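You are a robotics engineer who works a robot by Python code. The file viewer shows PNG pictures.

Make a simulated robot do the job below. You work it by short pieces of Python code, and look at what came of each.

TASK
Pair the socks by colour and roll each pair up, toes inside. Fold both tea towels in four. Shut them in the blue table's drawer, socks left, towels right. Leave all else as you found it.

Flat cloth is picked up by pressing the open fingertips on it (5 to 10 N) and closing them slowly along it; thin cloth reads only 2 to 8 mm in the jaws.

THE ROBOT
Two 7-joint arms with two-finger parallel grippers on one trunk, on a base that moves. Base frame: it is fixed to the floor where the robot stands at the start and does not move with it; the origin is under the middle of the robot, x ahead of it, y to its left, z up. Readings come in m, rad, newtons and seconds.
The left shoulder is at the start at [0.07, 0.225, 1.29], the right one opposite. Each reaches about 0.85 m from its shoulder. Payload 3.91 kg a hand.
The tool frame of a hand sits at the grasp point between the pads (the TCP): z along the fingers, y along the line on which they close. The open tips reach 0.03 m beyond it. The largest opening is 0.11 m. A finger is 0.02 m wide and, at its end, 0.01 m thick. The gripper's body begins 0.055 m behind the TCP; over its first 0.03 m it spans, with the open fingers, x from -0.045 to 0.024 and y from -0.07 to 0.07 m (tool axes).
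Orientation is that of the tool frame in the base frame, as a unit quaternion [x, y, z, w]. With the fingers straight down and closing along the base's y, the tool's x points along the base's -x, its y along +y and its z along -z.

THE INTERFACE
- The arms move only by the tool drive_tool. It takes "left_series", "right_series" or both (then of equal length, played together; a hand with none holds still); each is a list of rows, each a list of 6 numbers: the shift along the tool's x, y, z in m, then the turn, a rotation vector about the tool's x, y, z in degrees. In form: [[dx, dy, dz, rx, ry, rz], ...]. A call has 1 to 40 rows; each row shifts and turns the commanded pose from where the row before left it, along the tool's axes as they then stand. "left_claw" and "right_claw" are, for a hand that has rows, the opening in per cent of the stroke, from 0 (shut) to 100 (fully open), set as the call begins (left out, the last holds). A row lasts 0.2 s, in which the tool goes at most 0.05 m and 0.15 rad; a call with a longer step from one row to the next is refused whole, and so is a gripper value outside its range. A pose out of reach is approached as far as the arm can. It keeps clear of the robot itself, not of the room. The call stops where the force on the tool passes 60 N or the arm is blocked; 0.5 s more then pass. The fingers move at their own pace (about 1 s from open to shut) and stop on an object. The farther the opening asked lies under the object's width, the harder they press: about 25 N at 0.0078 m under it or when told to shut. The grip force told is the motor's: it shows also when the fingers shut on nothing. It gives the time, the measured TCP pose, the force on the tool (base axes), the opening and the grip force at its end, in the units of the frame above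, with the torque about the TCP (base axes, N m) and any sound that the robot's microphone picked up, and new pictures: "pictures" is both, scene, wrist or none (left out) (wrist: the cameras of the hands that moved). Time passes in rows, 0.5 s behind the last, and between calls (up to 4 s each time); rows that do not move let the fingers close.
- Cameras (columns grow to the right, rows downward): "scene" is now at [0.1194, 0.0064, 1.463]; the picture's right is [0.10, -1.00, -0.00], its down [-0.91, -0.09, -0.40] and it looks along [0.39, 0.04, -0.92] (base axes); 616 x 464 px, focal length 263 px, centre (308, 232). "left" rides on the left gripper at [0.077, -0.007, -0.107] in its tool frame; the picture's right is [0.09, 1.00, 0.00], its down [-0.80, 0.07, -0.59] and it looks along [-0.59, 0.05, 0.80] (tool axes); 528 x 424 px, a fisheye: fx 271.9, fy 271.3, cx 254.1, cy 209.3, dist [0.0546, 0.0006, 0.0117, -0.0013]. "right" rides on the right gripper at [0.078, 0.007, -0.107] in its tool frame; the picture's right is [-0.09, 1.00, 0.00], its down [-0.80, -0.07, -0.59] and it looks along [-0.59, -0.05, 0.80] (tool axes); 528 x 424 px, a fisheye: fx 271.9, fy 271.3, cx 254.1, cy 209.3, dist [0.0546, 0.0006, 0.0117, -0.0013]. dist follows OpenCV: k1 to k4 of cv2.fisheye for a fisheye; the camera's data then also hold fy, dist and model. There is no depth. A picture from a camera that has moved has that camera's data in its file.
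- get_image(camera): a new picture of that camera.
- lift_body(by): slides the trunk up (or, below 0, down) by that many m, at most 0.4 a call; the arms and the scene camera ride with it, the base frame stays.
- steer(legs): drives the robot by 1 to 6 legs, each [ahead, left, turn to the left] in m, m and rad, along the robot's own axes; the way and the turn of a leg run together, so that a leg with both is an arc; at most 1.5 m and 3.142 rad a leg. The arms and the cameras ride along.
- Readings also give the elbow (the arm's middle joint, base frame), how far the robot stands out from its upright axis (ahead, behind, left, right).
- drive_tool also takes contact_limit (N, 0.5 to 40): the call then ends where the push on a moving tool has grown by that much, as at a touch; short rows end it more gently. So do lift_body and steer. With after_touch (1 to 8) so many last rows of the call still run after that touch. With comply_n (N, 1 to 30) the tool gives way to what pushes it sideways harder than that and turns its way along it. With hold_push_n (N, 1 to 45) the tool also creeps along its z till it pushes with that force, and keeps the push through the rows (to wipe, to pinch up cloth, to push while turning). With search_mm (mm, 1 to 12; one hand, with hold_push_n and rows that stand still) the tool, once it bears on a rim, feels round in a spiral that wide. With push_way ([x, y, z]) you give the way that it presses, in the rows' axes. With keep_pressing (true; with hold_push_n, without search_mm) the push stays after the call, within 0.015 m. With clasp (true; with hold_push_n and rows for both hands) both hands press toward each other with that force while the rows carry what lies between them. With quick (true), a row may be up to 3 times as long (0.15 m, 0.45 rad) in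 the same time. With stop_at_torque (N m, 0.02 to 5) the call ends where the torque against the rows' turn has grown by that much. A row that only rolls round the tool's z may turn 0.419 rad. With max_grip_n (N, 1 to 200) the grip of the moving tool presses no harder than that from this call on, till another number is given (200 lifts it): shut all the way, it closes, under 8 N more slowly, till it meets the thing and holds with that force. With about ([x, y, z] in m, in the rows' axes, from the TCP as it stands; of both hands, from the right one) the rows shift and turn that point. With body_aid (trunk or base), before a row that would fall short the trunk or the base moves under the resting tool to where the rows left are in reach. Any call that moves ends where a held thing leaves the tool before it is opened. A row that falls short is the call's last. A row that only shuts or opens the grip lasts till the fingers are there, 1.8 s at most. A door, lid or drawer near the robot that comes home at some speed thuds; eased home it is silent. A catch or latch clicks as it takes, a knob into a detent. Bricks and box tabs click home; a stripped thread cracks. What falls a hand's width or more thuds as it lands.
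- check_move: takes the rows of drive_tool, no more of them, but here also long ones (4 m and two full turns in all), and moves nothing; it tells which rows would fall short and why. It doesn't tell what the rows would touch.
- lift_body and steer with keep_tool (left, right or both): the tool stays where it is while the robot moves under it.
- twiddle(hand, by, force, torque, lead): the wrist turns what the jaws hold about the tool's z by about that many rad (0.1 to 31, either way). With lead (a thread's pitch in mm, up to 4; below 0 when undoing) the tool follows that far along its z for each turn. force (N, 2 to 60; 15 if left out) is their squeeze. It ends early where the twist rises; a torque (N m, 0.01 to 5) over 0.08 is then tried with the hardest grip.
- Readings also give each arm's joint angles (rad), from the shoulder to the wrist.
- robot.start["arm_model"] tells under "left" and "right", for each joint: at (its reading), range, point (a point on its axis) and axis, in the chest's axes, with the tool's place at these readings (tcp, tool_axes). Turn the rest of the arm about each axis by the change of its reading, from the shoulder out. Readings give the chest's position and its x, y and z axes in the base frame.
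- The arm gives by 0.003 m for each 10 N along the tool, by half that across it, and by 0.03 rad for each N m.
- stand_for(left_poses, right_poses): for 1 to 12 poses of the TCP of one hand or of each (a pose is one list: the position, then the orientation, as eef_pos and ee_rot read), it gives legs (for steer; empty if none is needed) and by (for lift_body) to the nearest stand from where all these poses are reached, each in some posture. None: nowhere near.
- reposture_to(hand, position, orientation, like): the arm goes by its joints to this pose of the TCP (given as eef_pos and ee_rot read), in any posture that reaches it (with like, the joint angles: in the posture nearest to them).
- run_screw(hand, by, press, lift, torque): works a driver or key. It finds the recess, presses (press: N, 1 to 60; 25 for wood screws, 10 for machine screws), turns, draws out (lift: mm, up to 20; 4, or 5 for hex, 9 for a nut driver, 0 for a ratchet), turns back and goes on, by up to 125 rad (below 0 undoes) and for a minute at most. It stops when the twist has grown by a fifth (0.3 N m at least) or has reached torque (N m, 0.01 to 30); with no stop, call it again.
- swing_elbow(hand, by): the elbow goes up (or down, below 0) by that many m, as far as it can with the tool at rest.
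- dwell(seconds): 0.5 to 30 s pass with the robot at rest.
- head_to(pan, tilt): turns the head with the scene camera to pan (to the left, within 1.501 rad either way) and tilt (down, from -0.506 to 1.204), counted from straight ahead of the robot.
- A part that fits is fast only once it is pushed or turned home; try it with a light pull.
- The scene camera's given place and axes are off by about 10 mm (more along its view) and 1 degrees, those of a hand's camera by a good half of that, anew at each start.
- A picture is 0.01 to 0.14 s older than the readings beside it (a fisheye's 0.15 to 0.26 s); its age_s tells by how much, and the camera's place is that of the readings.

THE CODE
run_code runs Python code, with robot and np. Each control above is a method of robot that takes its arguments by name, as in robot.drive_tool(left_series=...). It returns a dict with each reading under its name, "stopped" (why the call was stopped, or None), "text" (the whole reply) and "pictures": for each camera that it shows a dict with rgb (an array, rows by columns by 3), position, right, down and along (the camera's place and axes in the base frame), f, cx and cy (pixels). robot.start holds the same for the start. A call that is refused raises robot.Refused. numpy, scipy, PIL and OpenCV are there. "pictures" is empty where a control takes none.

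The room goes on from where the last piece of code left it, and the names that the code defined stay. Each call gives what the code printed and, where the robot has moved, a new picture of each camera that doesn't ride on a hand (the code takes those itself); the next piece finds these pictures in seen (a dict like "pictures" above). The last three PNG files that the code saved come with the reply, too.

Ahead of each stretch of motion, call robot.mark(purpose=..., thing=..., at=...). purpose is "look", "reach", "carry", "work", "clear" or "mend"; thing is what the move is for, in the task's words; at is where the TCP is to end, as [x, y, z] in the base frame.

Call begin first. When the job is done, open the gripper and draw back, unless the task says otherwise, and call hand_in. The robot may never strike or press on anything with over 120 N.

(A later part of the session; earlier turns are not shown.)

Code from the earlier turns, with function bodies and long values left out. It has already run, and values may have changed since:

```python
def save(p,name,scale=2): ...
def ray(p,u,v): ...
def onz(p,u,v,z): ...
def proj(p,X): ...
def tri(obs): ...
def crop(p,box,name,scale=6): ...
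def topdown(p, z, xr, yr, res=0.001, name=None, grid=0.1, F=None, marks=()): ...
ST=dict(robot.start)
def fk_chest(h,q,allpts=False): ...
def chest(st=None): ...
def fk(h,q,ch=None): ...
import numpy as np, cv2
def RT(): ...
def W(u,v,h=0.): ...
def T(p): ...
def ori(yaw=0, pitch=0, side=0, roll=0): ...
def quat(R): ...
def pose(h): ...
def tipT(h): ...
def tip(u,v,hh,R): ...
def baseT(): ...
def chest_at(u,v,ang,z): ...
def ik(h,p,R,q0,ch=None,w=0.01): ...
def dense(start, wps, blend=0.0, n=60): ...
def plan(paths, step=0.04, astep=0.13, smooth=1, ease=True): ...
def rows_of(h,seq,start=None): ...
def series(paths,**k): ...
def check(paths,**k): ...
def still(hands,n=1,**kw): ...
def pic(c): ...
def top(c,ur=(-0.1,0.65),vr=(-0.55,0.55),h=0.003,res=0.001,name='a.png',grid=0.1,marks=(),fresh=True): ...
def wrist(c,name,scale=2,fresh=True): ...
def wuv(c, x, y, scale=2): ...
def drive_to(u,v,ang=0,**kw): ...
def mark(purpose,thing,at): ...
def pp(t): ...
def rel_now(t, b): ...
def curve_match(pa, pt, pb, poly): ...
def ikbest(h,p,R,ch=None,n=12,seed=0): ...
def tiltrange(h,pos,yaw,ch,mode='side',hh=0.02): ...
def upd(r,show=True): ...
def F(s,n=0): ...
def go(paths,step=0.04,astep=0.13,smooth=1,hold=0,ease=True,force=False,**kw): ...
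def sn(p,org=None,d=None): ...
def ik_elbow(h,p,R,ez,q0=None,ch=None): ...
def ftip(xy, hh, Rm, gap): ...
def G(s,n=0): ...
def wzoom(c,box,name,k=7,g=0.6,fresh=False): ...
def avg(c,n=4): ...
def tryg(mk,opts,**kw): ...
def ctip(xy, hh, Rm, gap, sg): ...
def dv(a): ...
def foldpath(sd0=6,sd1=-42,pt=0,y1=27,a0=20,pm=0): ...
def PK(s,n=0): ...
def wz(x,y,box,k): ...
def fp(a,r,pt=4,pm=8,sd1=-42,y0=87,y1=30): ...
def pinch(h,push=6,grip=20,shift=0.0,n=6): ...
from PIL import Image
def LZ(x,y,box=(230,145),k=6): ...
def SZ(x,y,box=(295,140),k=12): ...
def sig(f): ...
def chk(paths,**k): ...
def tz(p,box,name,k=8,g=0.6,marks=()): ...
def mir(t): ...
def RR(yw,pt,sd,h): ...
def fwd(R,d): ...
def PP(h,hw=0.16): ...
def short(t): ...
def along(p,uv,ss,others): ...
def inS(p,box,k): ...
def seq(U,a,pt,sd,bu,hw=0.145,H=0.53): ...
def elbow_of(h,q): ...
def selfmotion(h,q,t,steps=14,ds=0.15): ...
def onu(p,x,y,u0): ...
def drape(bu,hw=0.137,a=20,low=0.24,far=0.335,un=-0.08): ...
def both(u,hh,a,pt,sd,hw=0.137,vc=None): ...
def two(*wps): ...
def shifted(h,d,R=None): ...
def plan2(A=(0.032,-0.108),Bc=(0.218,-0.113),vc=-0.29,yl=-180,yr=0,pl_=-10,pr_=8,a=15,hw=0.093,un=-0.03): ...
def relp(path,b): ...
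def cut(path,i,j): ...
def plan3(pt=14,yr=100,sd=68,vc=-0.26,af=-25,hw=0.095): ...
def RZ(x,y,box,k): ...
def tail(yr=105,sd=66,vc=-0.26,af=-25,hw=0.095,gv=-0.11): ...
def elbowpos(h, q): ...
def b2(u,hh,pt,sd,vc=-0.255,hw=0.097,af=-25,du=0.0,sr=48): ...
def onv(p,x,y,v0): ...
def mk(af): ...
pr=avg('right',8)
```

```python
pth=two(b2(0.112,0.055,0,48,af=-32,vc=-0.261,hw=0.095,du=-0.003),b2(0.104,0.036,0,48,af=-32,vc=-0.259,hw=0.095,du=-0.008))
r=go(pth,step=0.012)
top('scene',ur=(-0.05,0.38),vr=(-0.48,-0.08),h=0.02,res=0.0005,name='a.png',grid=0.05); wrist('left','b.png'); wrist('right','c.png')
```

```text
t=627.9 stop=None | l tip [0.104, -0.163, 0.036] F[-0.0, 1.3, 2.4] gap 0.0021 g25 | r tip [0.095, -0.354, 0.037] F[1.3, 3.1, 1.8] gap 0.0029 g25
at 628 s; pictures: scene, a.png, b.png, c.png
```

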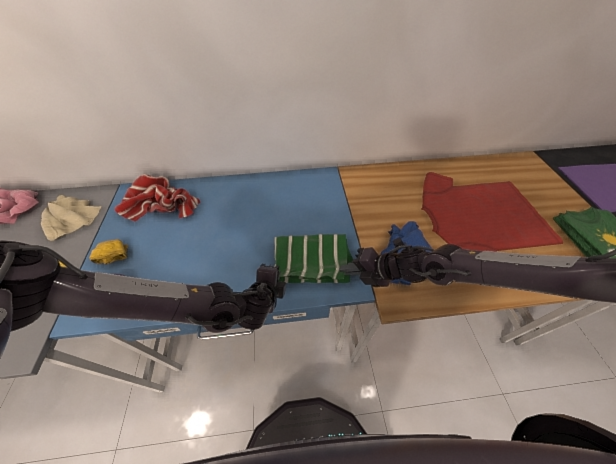

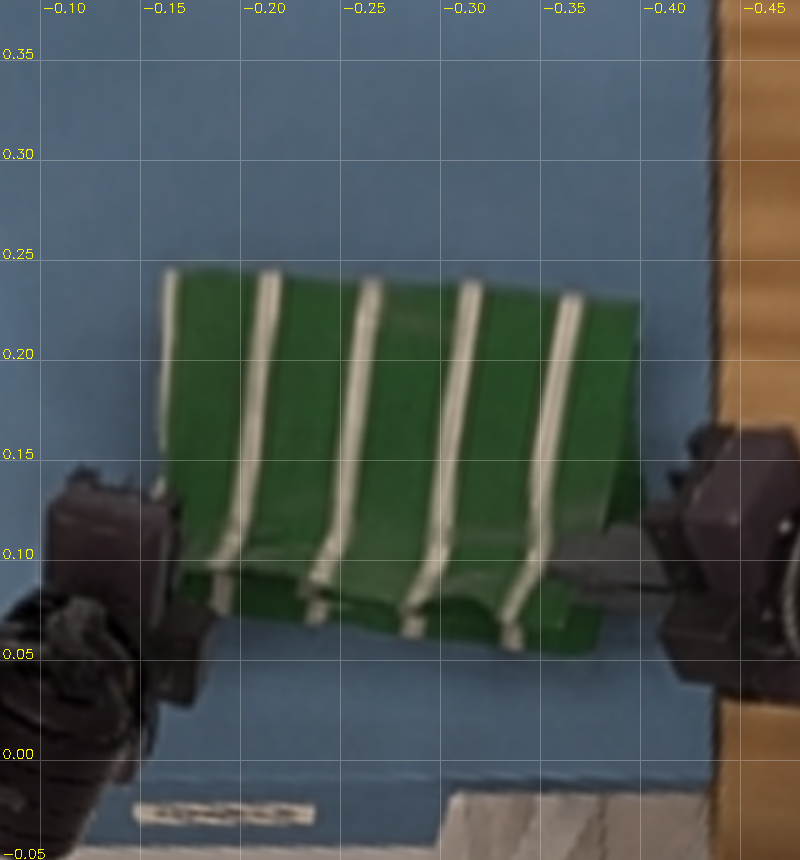

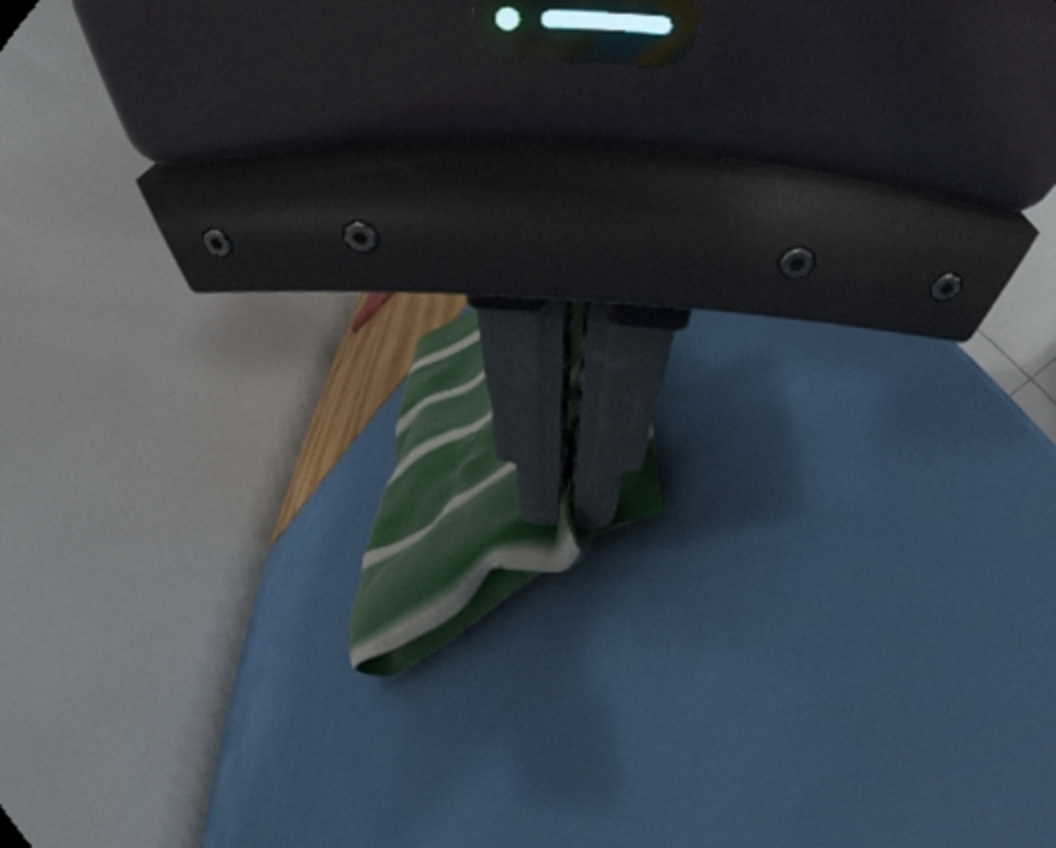

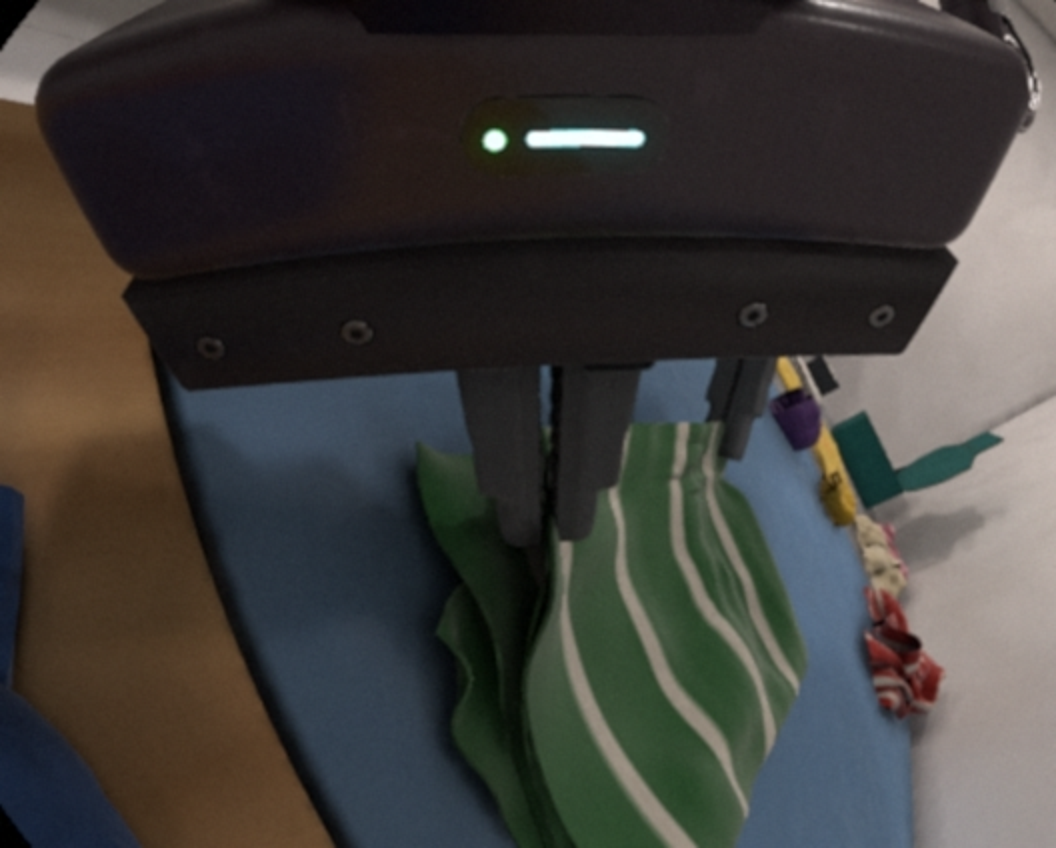

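```python
mark('clear','green tea towel',W(0.02,-0.39,0.11))
P_={'left':[shifted('left',(0.002,0,0.002)),shifted('left',(0.004,-0.001,0.004)),shifted('left',(0.004,-0.001,0.005))],
    'right':[shifted('right',(0.001,0.001,0.002)),shifted('right',(0.002,0.003,0.004)),shifted('right',(0.002,0.003,0.005))]}
r=go(P_,step=0.0025,smooth=0,hold=2,left_claw=17,right_claw=17)
P_={'left':[shifted('left',(-0.025,0.007,0.0)),shifted('left',(-0.05,0.014,0.008)),shifted('left',(-0.075,0.03,0.07))],
    'right':[shifted('right',(-0.016,-0.015,0.002)),shifted('right',(-0.04,-0.032,0.014)),shifted('right',(-0.06,-0.04,0.075))]}
r=go(P_,step=0.012)
top('scene',ur=(-0.05,0.38),vr=(-0.48,-0.08),h=0.02,res=0.0005,name='a.png',grid=0.05)
pl=avg('left',4); tz(pl,(120,200,340,424),'b.png',4,0.55); pr=avg('right',4); tz(pr,(170,200,400,424),'c.png',4,0.5)
```

```text
t=629.4 stop=None | l tip [0.108, -0.163, 0.041] F[-0.2, 1.9, 2.3] gap 0.0190 g0 | r tip [0.097, -0.351, 0.042] F[-0.9, 2.4, 1.2] gap 0.0187 g0
    {'left_mean force': [-0.78, 1.58, 2.6], 'right_mean force': [-1.47, 1.72, 1.18]}
t=632.2 stop=None | l tip [0.033, -0.133, 0.111] F[-1.4, 2.0, -0.5] gap 0.0190 g0 | r tip [0.037, -0.391, 0.117] F[0.7, 1.6, 0.0] gap 0.0187 g0
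at 632 s; pictures: scene, a.png, b.png, c.png
```

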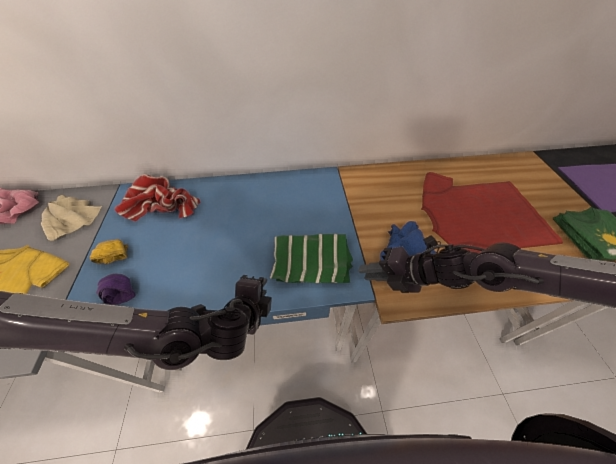

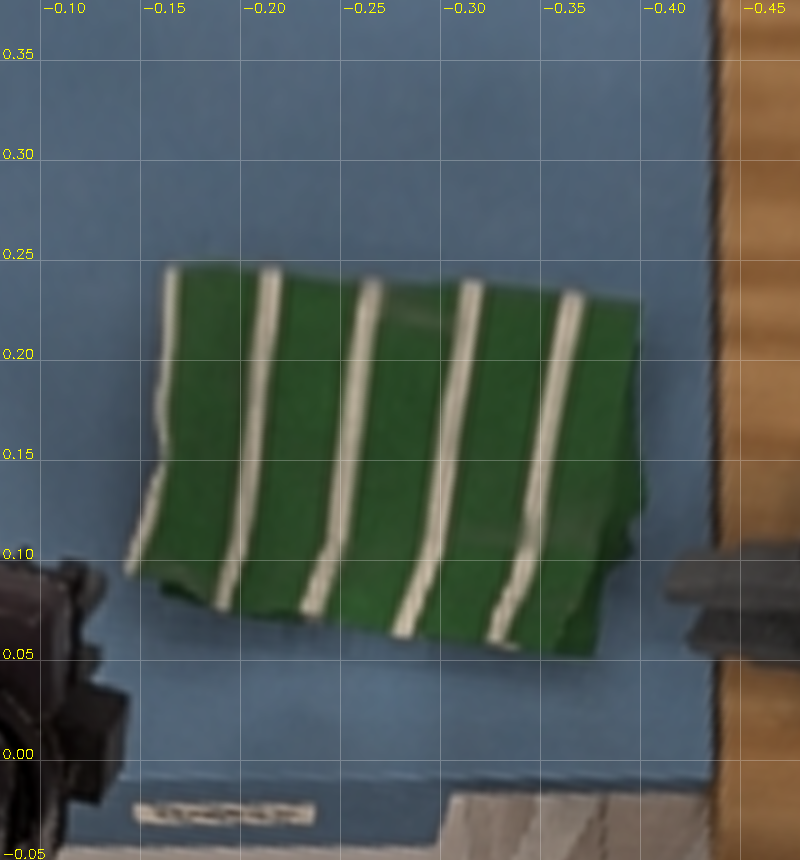

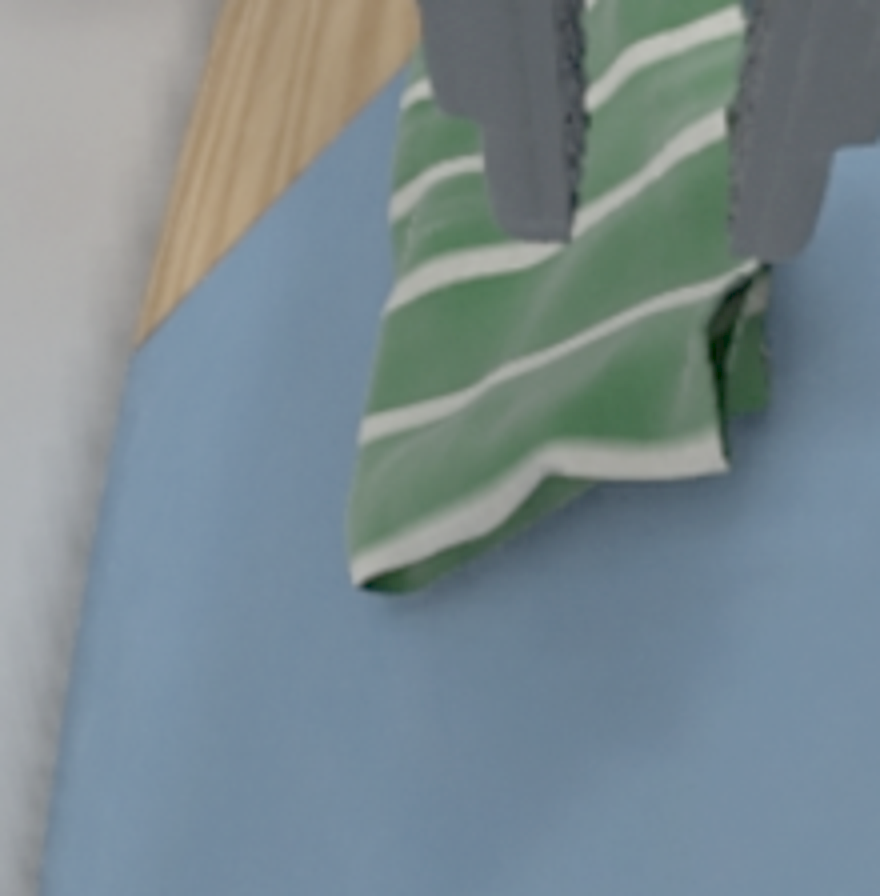

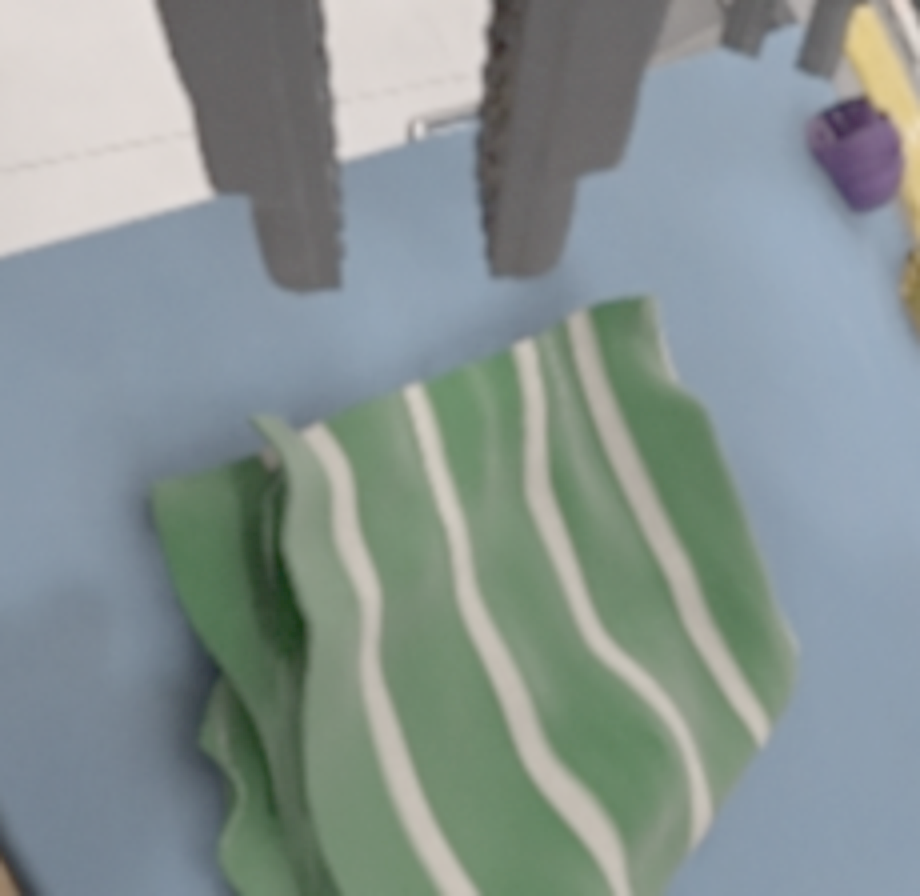

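```python
ps=avg('scene',8)
im=Image.fromarray(ps['rgb'].astype(np.uint8)).crop((105,165,210,230)).resize((1155,715),Image.BICUBIC)
a=np.array(im).astype(float); a=255*np.clip(a/200,0,1)**0.8; Image.fromarray(a.astype(np.uint8)).save('a.png')
top('scene',ur=(0.3,0.65),vr=(0.05,0.48),h=0.014,res=0.0005,name='b.png',grid=0.05)
print(ST['left_joint angles'],ST['right_joint angles'],ST['head pan, tilt'])
```

```text
[1.276, 0.716, -2.253, 2.066, 0.248, -1.056, 0.087] [1.08, 1.309, -1.812, 1.909, -0.206, 0.12, -0.586] [-0.122, 0.922]
at 632 s; pictures: a.png, b.png
```

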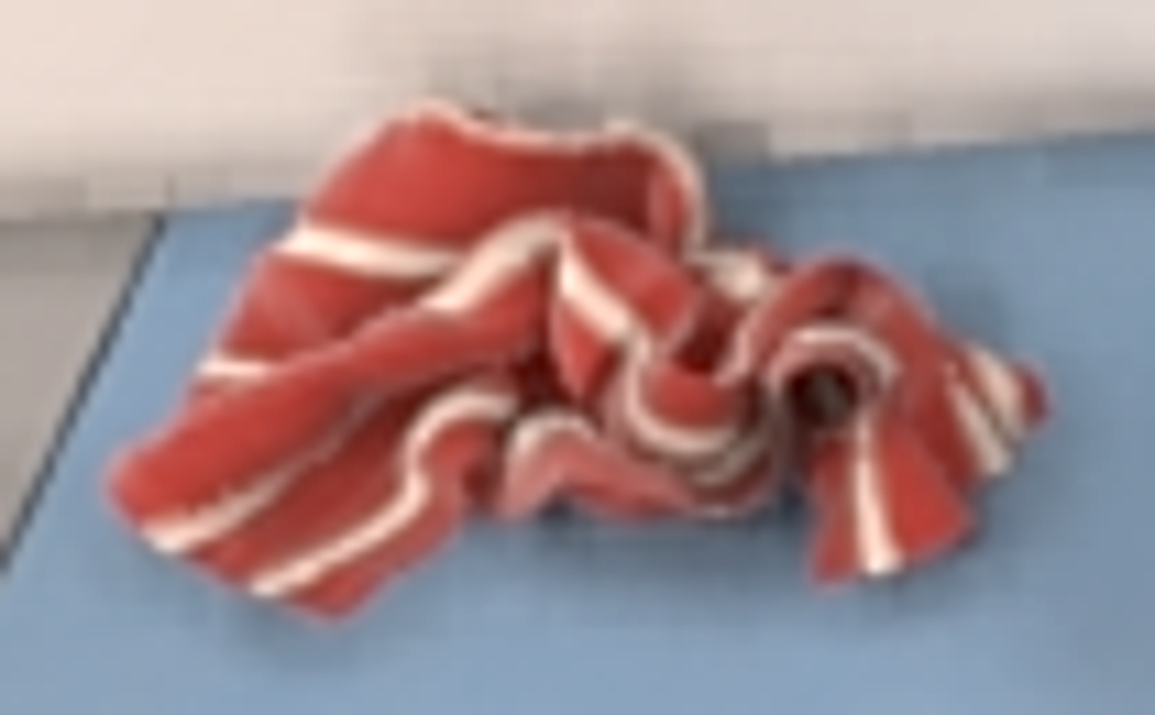

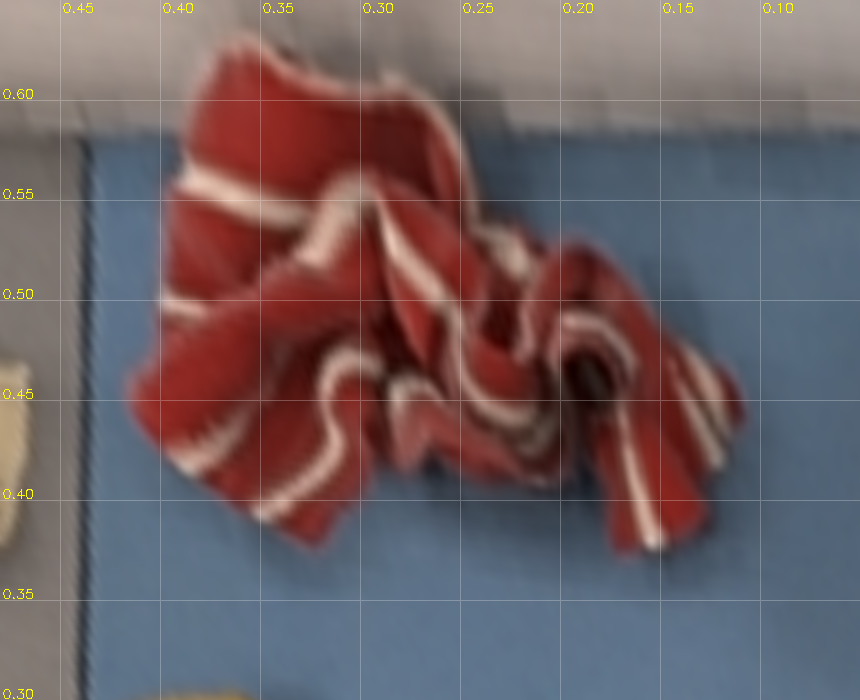

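```python
b=(-0.335,0.245,0)
def mk(o):
    a,sd=o
    return relp({'left':[tip(0.29,0.335,0.13,ori(-90-a,0,sd))],'right':[tip(0.29,0.155,0.13,ori(90+a,0,-sd))]},b)
mark('reach','red tea towel',W(0.385,0.32,0.02))
r,o=tryg(mk,[(10,42),(15,42),(20,45)],step=0.045,astep=0.14,left_claw=40,right_claw=40)
r=drive_to(*b); print(baseT(),tipT('left'),tipT('right'),ST['left_joint angles'],ST['right_joint angles'])
pl=avg('left',4); pr=avg('right',4); ps=avg('scene',5)
Image.fromarray(pl['rgb'].astype(np.uint8)).rotate(180).resize((1056,848),Image.BICUBIC).save('b.png')
Image.fromarray(pr['rgb'].astype(np.uint8)).rotate(180).resize((1056,848),Image.BICUBIC).save('c.png')
crop(ps,(220,150,360,260),'a.png',8)
```

```text
option (10, 42)
t=635.0 stop=None | l tip [0.205, -0.11, 0.13] F[-1.2, 4.2, -1.4] gap 0.0442 g0 | r tip [0.204, -0.289, 0.129] F[0.9, 4.3, 1.2] gap 0.0437 g0
t=638.4 stop=None | l tip [0.289, 0.338, 0.13] F[-0.3, 3.0, -0.7] gap 0.0442 g0 | r tip [0.288, 0.158, 0.129] F[0.7, 3.2, 2.7] gap 0.0437 g0
base [-0.3321  0.247   0.0421]
[-0.3321  0.247   0.0421] [0.2893 0.3377 0.1295] [0.2877 0.1582 0.129 ] [1.253, 0.627, -1.756, 1.599, -0.513, -0.7, 0.429] [1.122, 0.637, -1.59, 1.597, -0.532, -0.757, 0.309]
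at 638 s; pictures: scene, b.png, c.png, a.png
```

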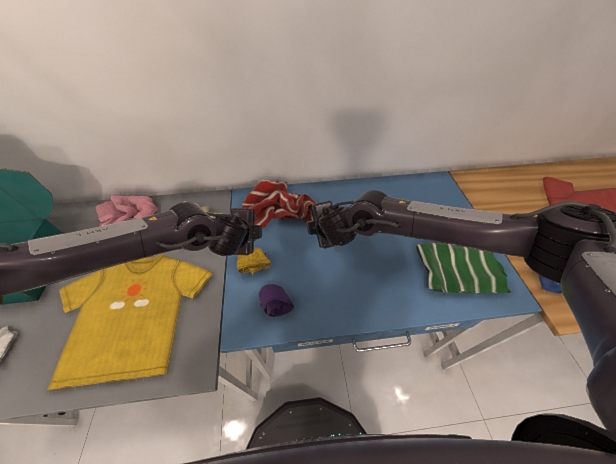

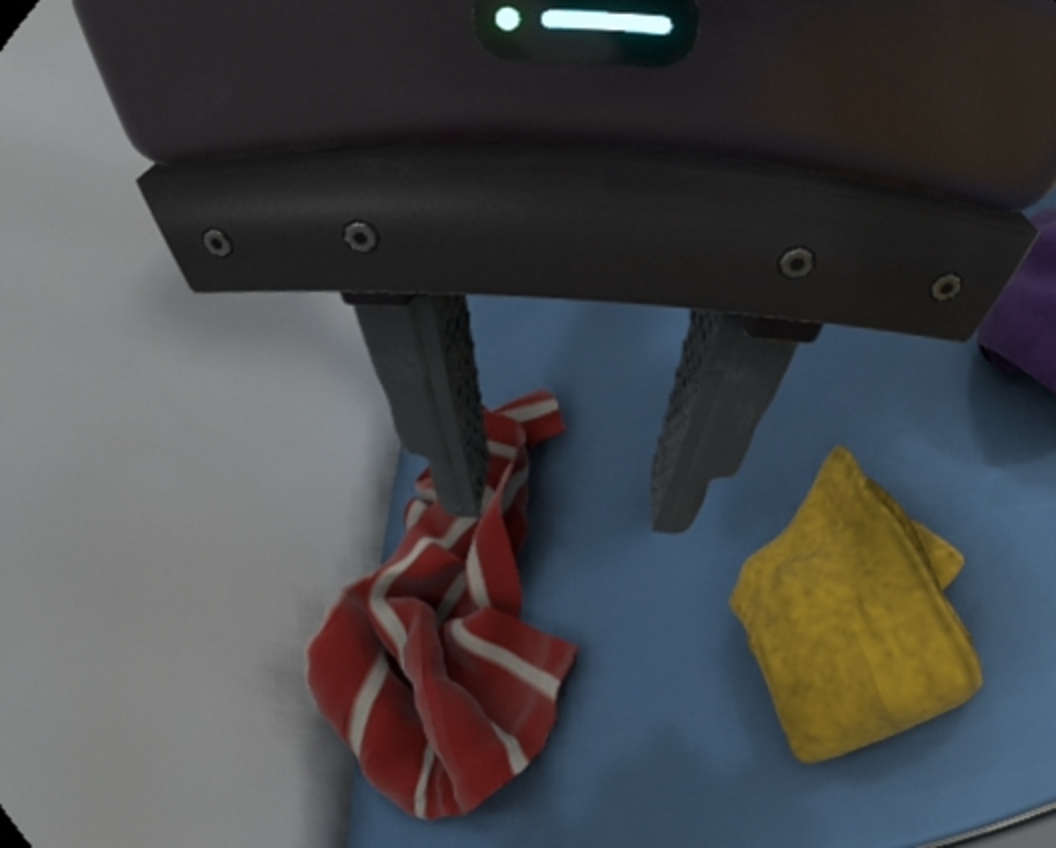

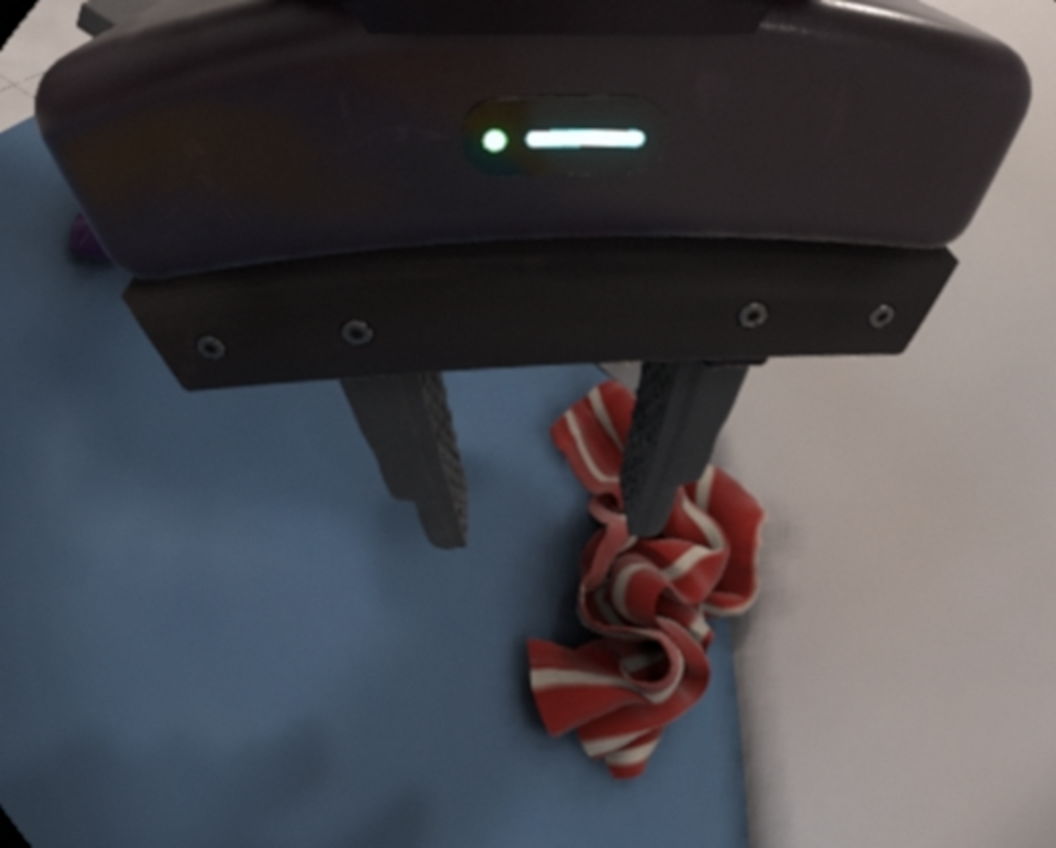

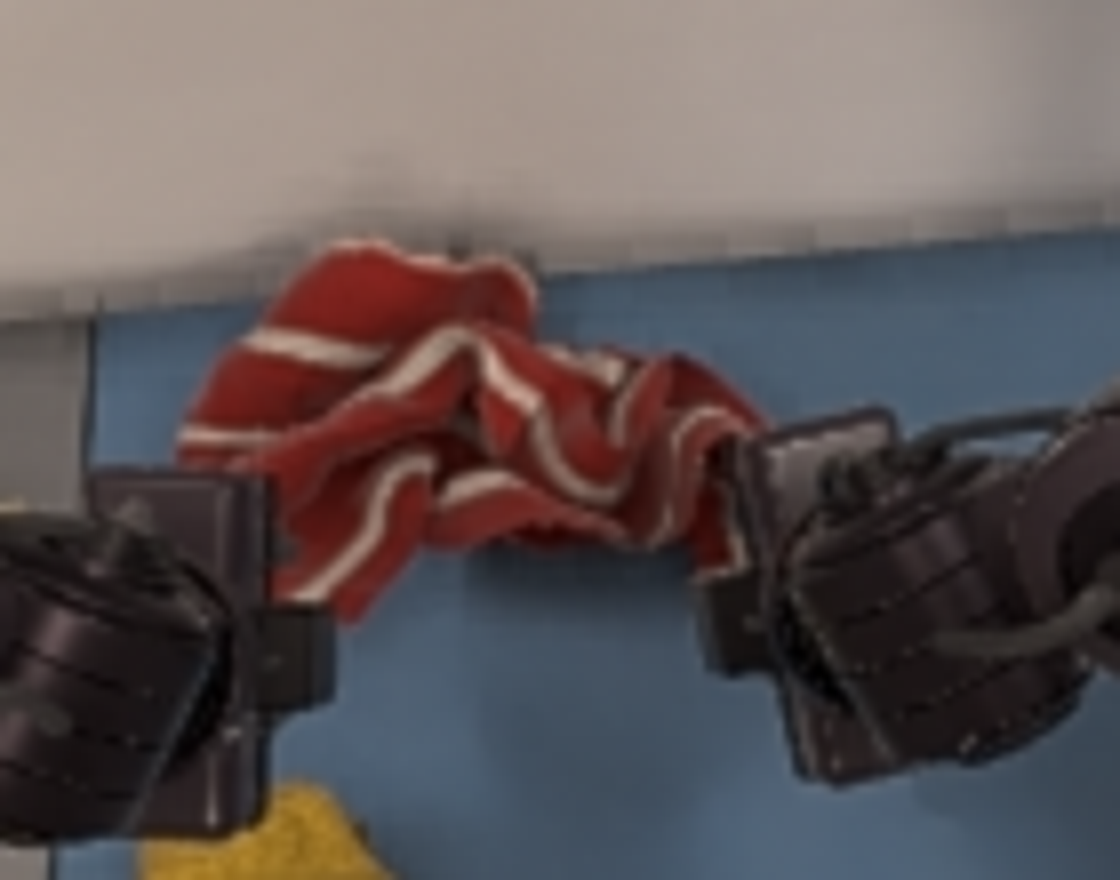

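```python
pl=avg('left',8); pr=avg('right',8)
def tzr(p,box,name,k,g,rot):
    tz(p,box,name,k,g); Image.open(name).rotate(rot,expand=True).save(name)
tz(pl,(140,185,300,420),'b.png',5,0.55); tz(pr,(250,180,400,400),'c.png',5,0.55)
for nm,a,b in [('Lcorner',(577,650),(551,432)),('Ls1',(555,690),(568,415)),('Ls2',(520,765),(597,390)),('Rcorner',(565,428),(528,640)),('Rs1',(556,402),(531,680)),('Rfold',(547,391),(551,735))]:
    X,res=tri([(pl,*wuv('left',*a)),(pr,*wuv('right',*b))]); print(nm,T(X),np.round(res,1).tolist())
```

```text
Lcorner [0.3858 0.3272 0.0043] [[4.2, -0.2], [3.2, 0.3]]
Ls1 [0.3973 0.3479 0.0099] [[3.8, -0.1], [2.7, 0.2]]
Ls2 [0.4188 0.3855 0.0175] [[5.5, 0.1], [3.5, 0.1]]
Rcorner [0.3778 0.1699 0.007 ] [[2.6, -0.1], [3.4, 0.3]]
Rs1 [0.3787 0.1467 0.0123] [[1.8, -0.1], [2.6, 0.2]]
Rfold [0.393  0.1214 0.0089] [[3.6, -0.0], [5.6, 0.4]]
at 638 s; pictures: b.png, c.png
```

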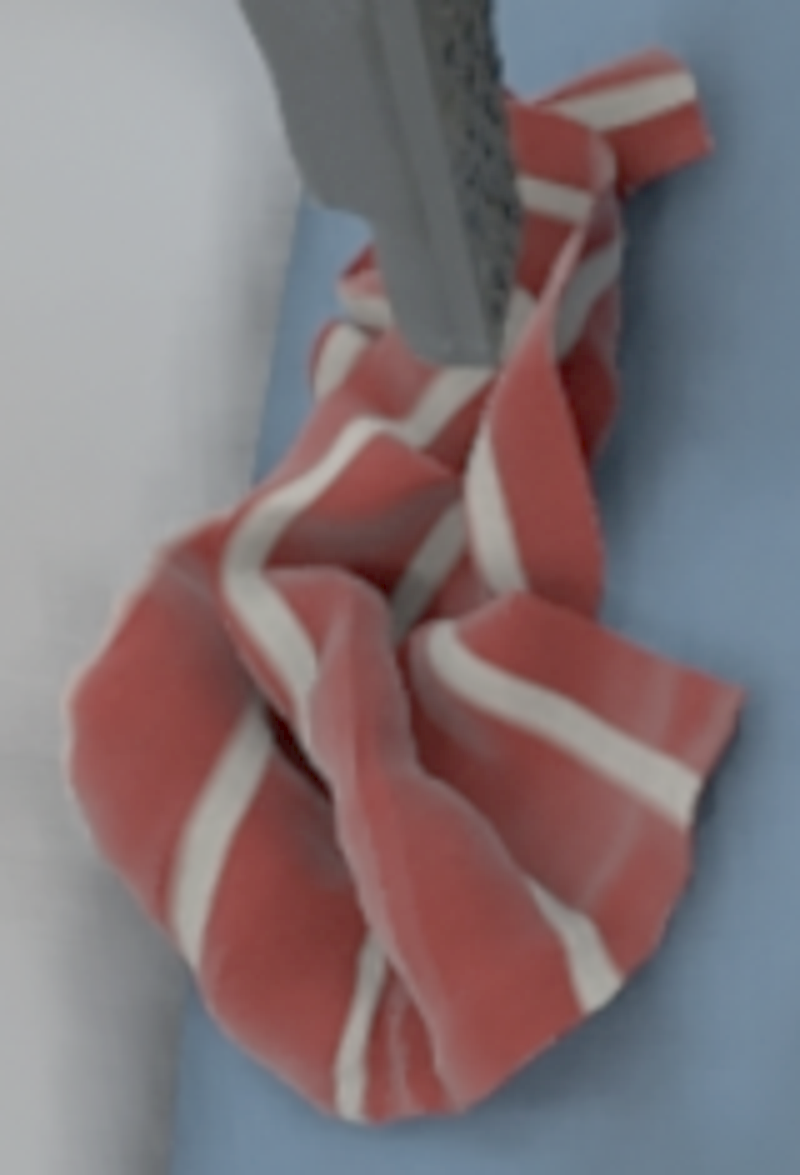

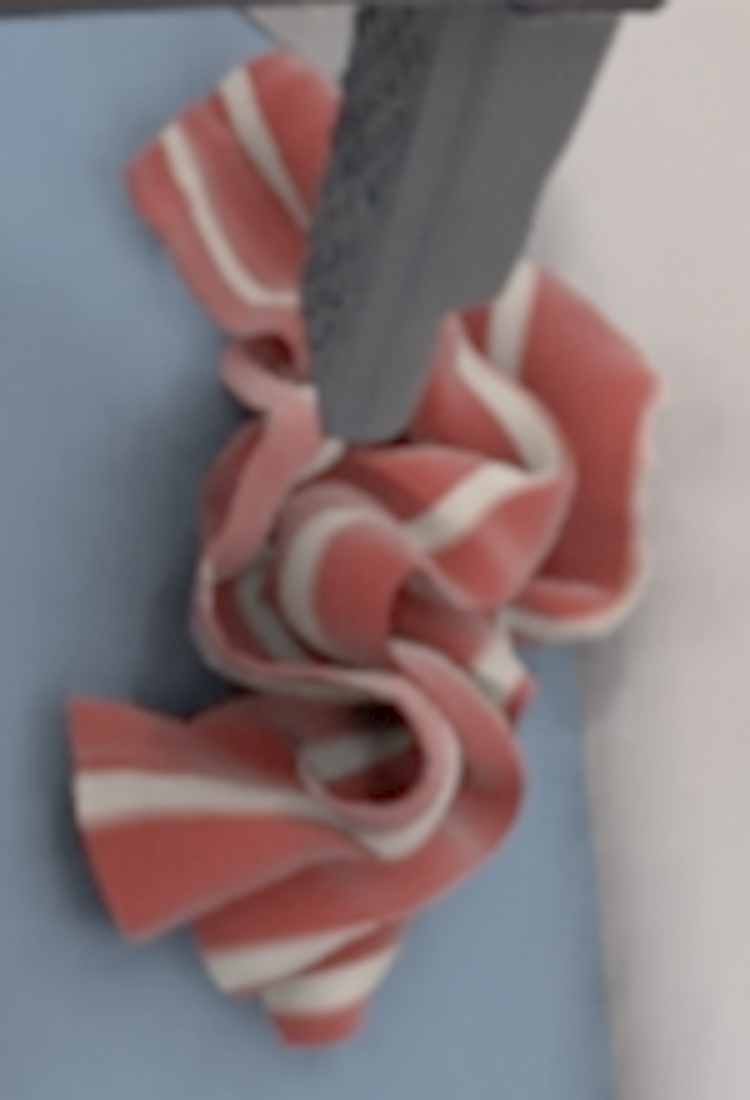

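```python
for nm,a,b_ in [('Ls1 inner',(435,645),(258,297)),('Lband inner',(520,595),(232,332)),('Rband inner',(622,192),(188,722))]:
    X,res=tri([(pl,*LZ(*a,(140,185),5)),(pr,*LZ(*b_,(250,180),5))]); print(nm,T(X),np.round(res,1).tolist())
top('left',ur=(0.33,0.5),vr=(0.24,0.41),h=0.013,res=0.0002,name='b.png',grid=0.02)
top('right',ur=(0.33,0.5),vr=(0.07,0.24),h=0.013,res=0.0002,name='c.png',grid=0.02)
for dz in (0,0.08,0.14,0.2):
  for sd in (10,18,25):
    pth={'left':[tip(0.39,0.33,0.06+dz,ori(-90,0,sd)),tip(0.40,0.33,0.016+dz,ori(-90,0,sd))],'right':[tip(0.385,0.16,0.06+dz,ori(80,0,-sd)),tip(0.39,0.16,0.016+dz,ori(80,0,-sd))]}
    print(dz,sd,short(chk(pth,step=0.04))[:200])
```

```text
Ls1 inner [0.4391 0.3038 0.0259] [[-9.8, 0.1], [-8.1, 0.8]]
Lband inner [0.4298 0.2905 0.016 ] [[-4.5, 0.1], [-3.9, 0.1]]
Rband inner [0.4074 0.1719 0.0126] [[2.3, 0.0], [2.9, 0.1]]
0 10 left hand would fall short: row 6, 7, 8 (row 6: the arm is stretched; short by 0.01 m and 0.052 rad; the last pose is in reach with the trunk moved by -0.15 m; with body_aid the robot looks for a plac
0 18 left hand would fall short: row 6, 7 (row 6: the arm is stretched; short by 0.017 m and 0.017 rad; the last pose is in reach with the trunk moved by -0.1 m; with body_aid the robot looks for a place f
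0 25 left hand would fall short: row 6 (row 6: the arm is stretched; short by 0.016 m and 0.0 rad; the last pose is in reach with the trunk moved by -0.15 m; with body_aid the robot looks for a place from 
0.08 10 left hand would fall short: row 7, 8 (row 7: the arm is stretched; short by 0.011 m and 0.0 rad; the last pose is in reach with the trunk moved by -0.1 m; with body_aid the robot looks for a place fro
0.08 18 every row is in reach
0.08 25 every row is in reach
0.14 10 every row is in reach
0.14 18 every row is in reach
0.14 25 every row is in reach
0.2 10 every row is in reach
0.2 18 every row is in reach
0.2 25 every row is in reach
at 638 s; pictures: scene, b.png, c.png
```

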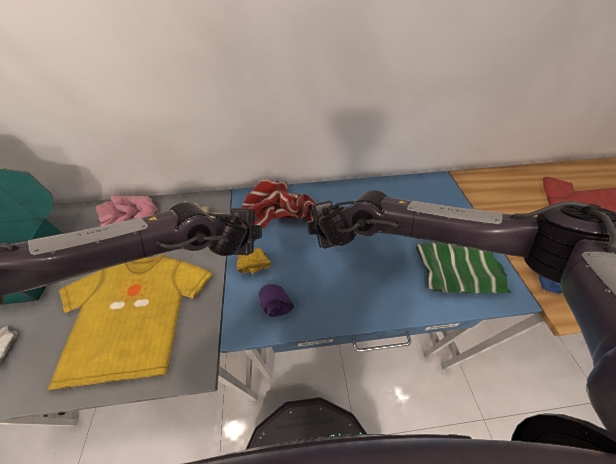

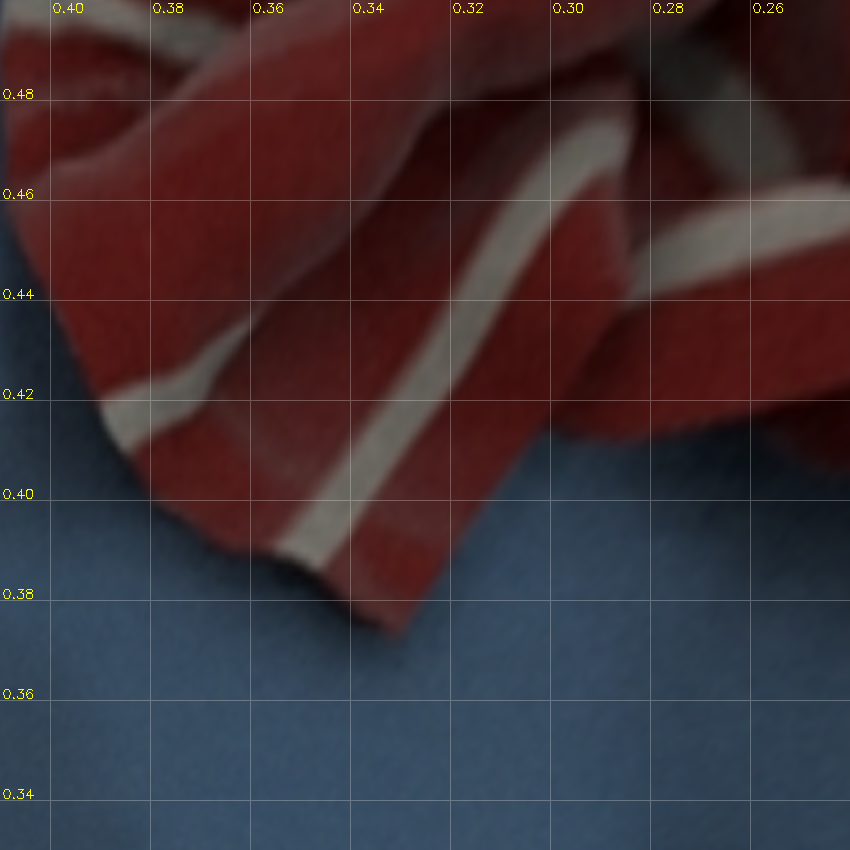

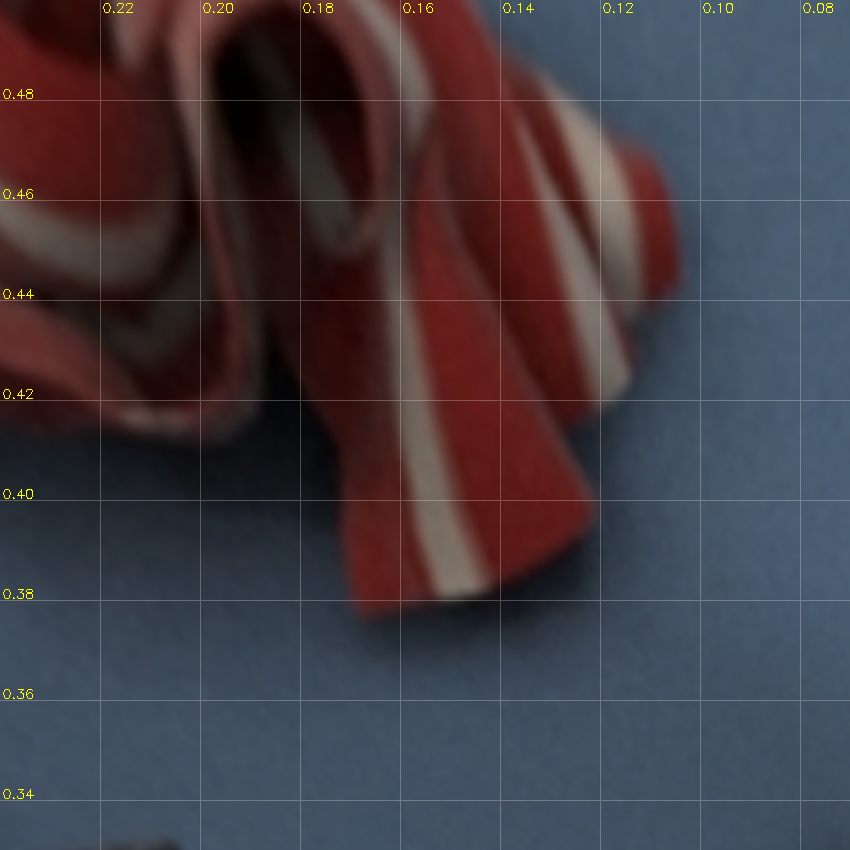

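```python
dz=0.13
def rp(yl,yr,sd,dz=0,hs=(0.06,0.017)):
    return {'left':[tip(0.391,0.332,h_+dz,ori(yl,0,sd)) for h_ in hs],'right':[tip(0.389,0.160,h_+dz,ori(yr,0,-sd)) for h_ in hs]}
for o in [(-80,62,12),(-82,68,12),(-85,72,12),(-85,72,16)]:
    print(o,short(chk(rp(*o,dz=dz),step=0.04))[:200])
r=robot.lift_body(by=-dz,keep_tool='both'); upd(r); print(ST['chest position'],ST['left_joint angles'],ST['right_joint angles'])
for o in [(-80,62,12),(-82,68,12),(-85,72,12),(-85,72,16)]:
    c=chk(rp(*o),step=0.035); print(o,short(c)[:200])
    if 'every' in c: break
oo=o
r=go(rp(*oo,hs=(0.06,)),step=0.035,left_claw=37,right_claw=37)
top('left',ur=(0.33,0.5),vr=(0.24,0.41),h=0.014,res=0.0002,name='b.png',grid=0.02)
top('right',ur=(0.33,0.5),vr=(0.07,0.24),h=0.014,res=0.0002,name='c.png',grid=0.02)
pl2=avg('left',3); pr2=avg('right',3); print(ST['left_joint angles'],ST['right_joint angles'])
```

```text
(-80, 62, 12) every row is in reach
(-82, 68, 12) every row is in reach
(-85, 72, 12) every row is in reach
(-85, 72, 16) every row is in reach
t=640.8 stop=None | l tip [0.289, 0.337, 0.131] F[0.3, 2.2, -0.1] gap 0.0442 g0 | r tip [0.288, 0.158, 0.13] F[-0.7, 1.6, 2.9] gap 0.0437 g0
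[0.0717, 0.1686, 1.1597] [1.433, 0.682, -1.557, 1.766, -0.963, -0.658, 0.679] [1.274, 0.668, -1.358, 1.756, -1.037, -0.744, 0.593]
(-80, 62, 12) every row is in reach
t=647.2 stop=None | l tip [0.391, 0.331, 0.059] F[0.9, 1.5, 0.3] gap 0.0411 g0 | r tip [0.389, 0.161, 0.06] F[-0.4, 2.8, 1.5] gap 0.0408 g0
[1.152, -0.091, -0.309, 0.443, -0.712, -1.325, -0.45] [1.126, -0.126, -0.304, 0.478, -0.513, -1.415, -0.305]
at 647 s; pictures: scene, b.png, c.png
```

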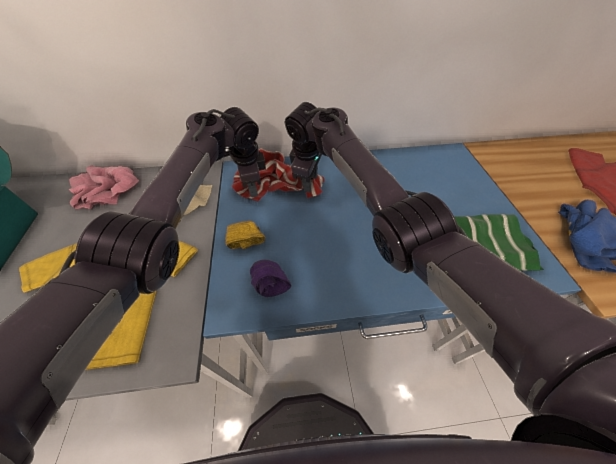

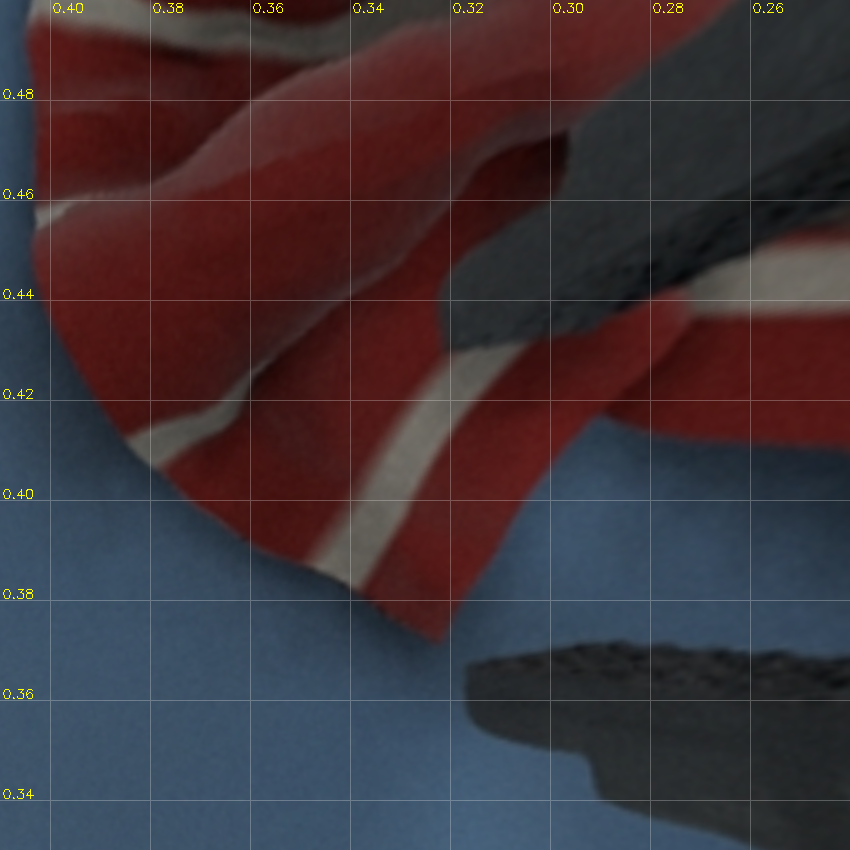

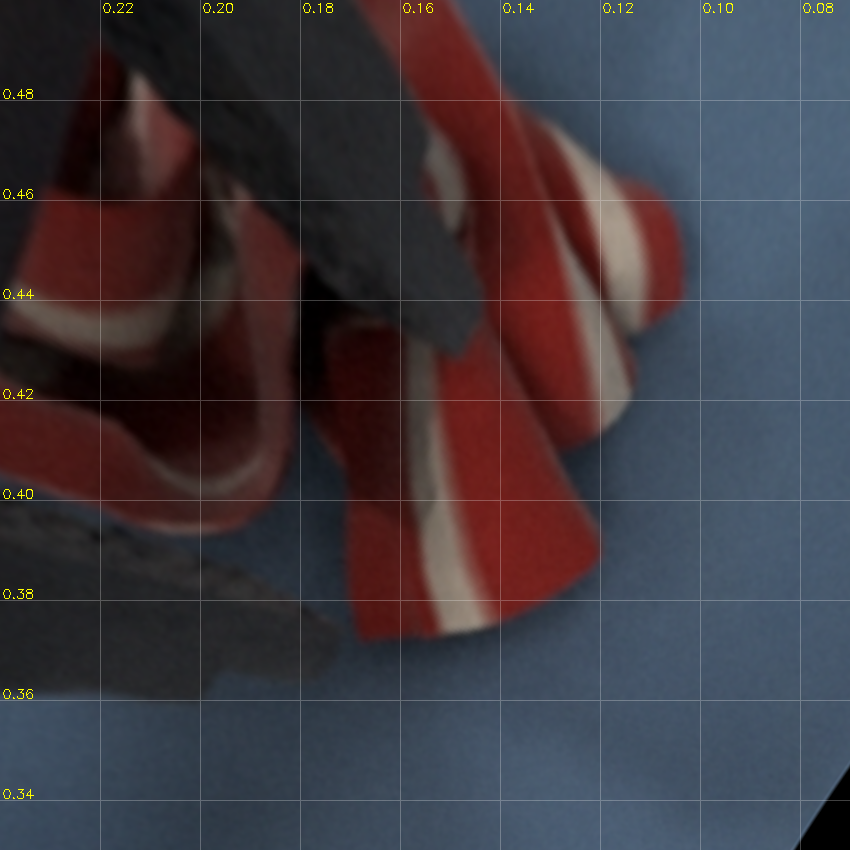

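```python
RLr=ori(-80,0,12); RRr=ori(62,0,-12)
pth={'left':[tip(0.3915,0.328,0.018,RLr)],'right':[tip(0.386,0.1605,0.018,RRr)]}
r=go(pth,step=0.015)
r=still(['left','right'],3,hold_push_n=5)
pl=avg('left',2); pr=avg('right',2)
tz(pl,(180,170,380,350),'b.png',5,0.55); tz(pr,(170,170,370,350),'c.png',5,0.55)
```

```text
t=649.4 stop=None | l tip [0.392, 0.328, 0.019] F[0.8, 2.5, 0.8] gap 0.0411 g0 | r tip [0.386, 0.161, 0.018] F[-0.5, 1.7, 2.7] gap 0.0408 g0
t=650.7 stop=None | l tip [0.392, 0.327, 0.016] F[-0.5, 2.2, 5.4] gap 0.0411 g0 | r tip [0.386, 0.16, 0.017] F[-0.4, 2.0, 1.5] gap 0.0408 g0
    {'left_mean force': [-1.44, 2.31, 3.7], 'right_mean force': [-1.1, 1.24, 1.88]}
at 651 s; pictures: scene, b.png, c.png
```

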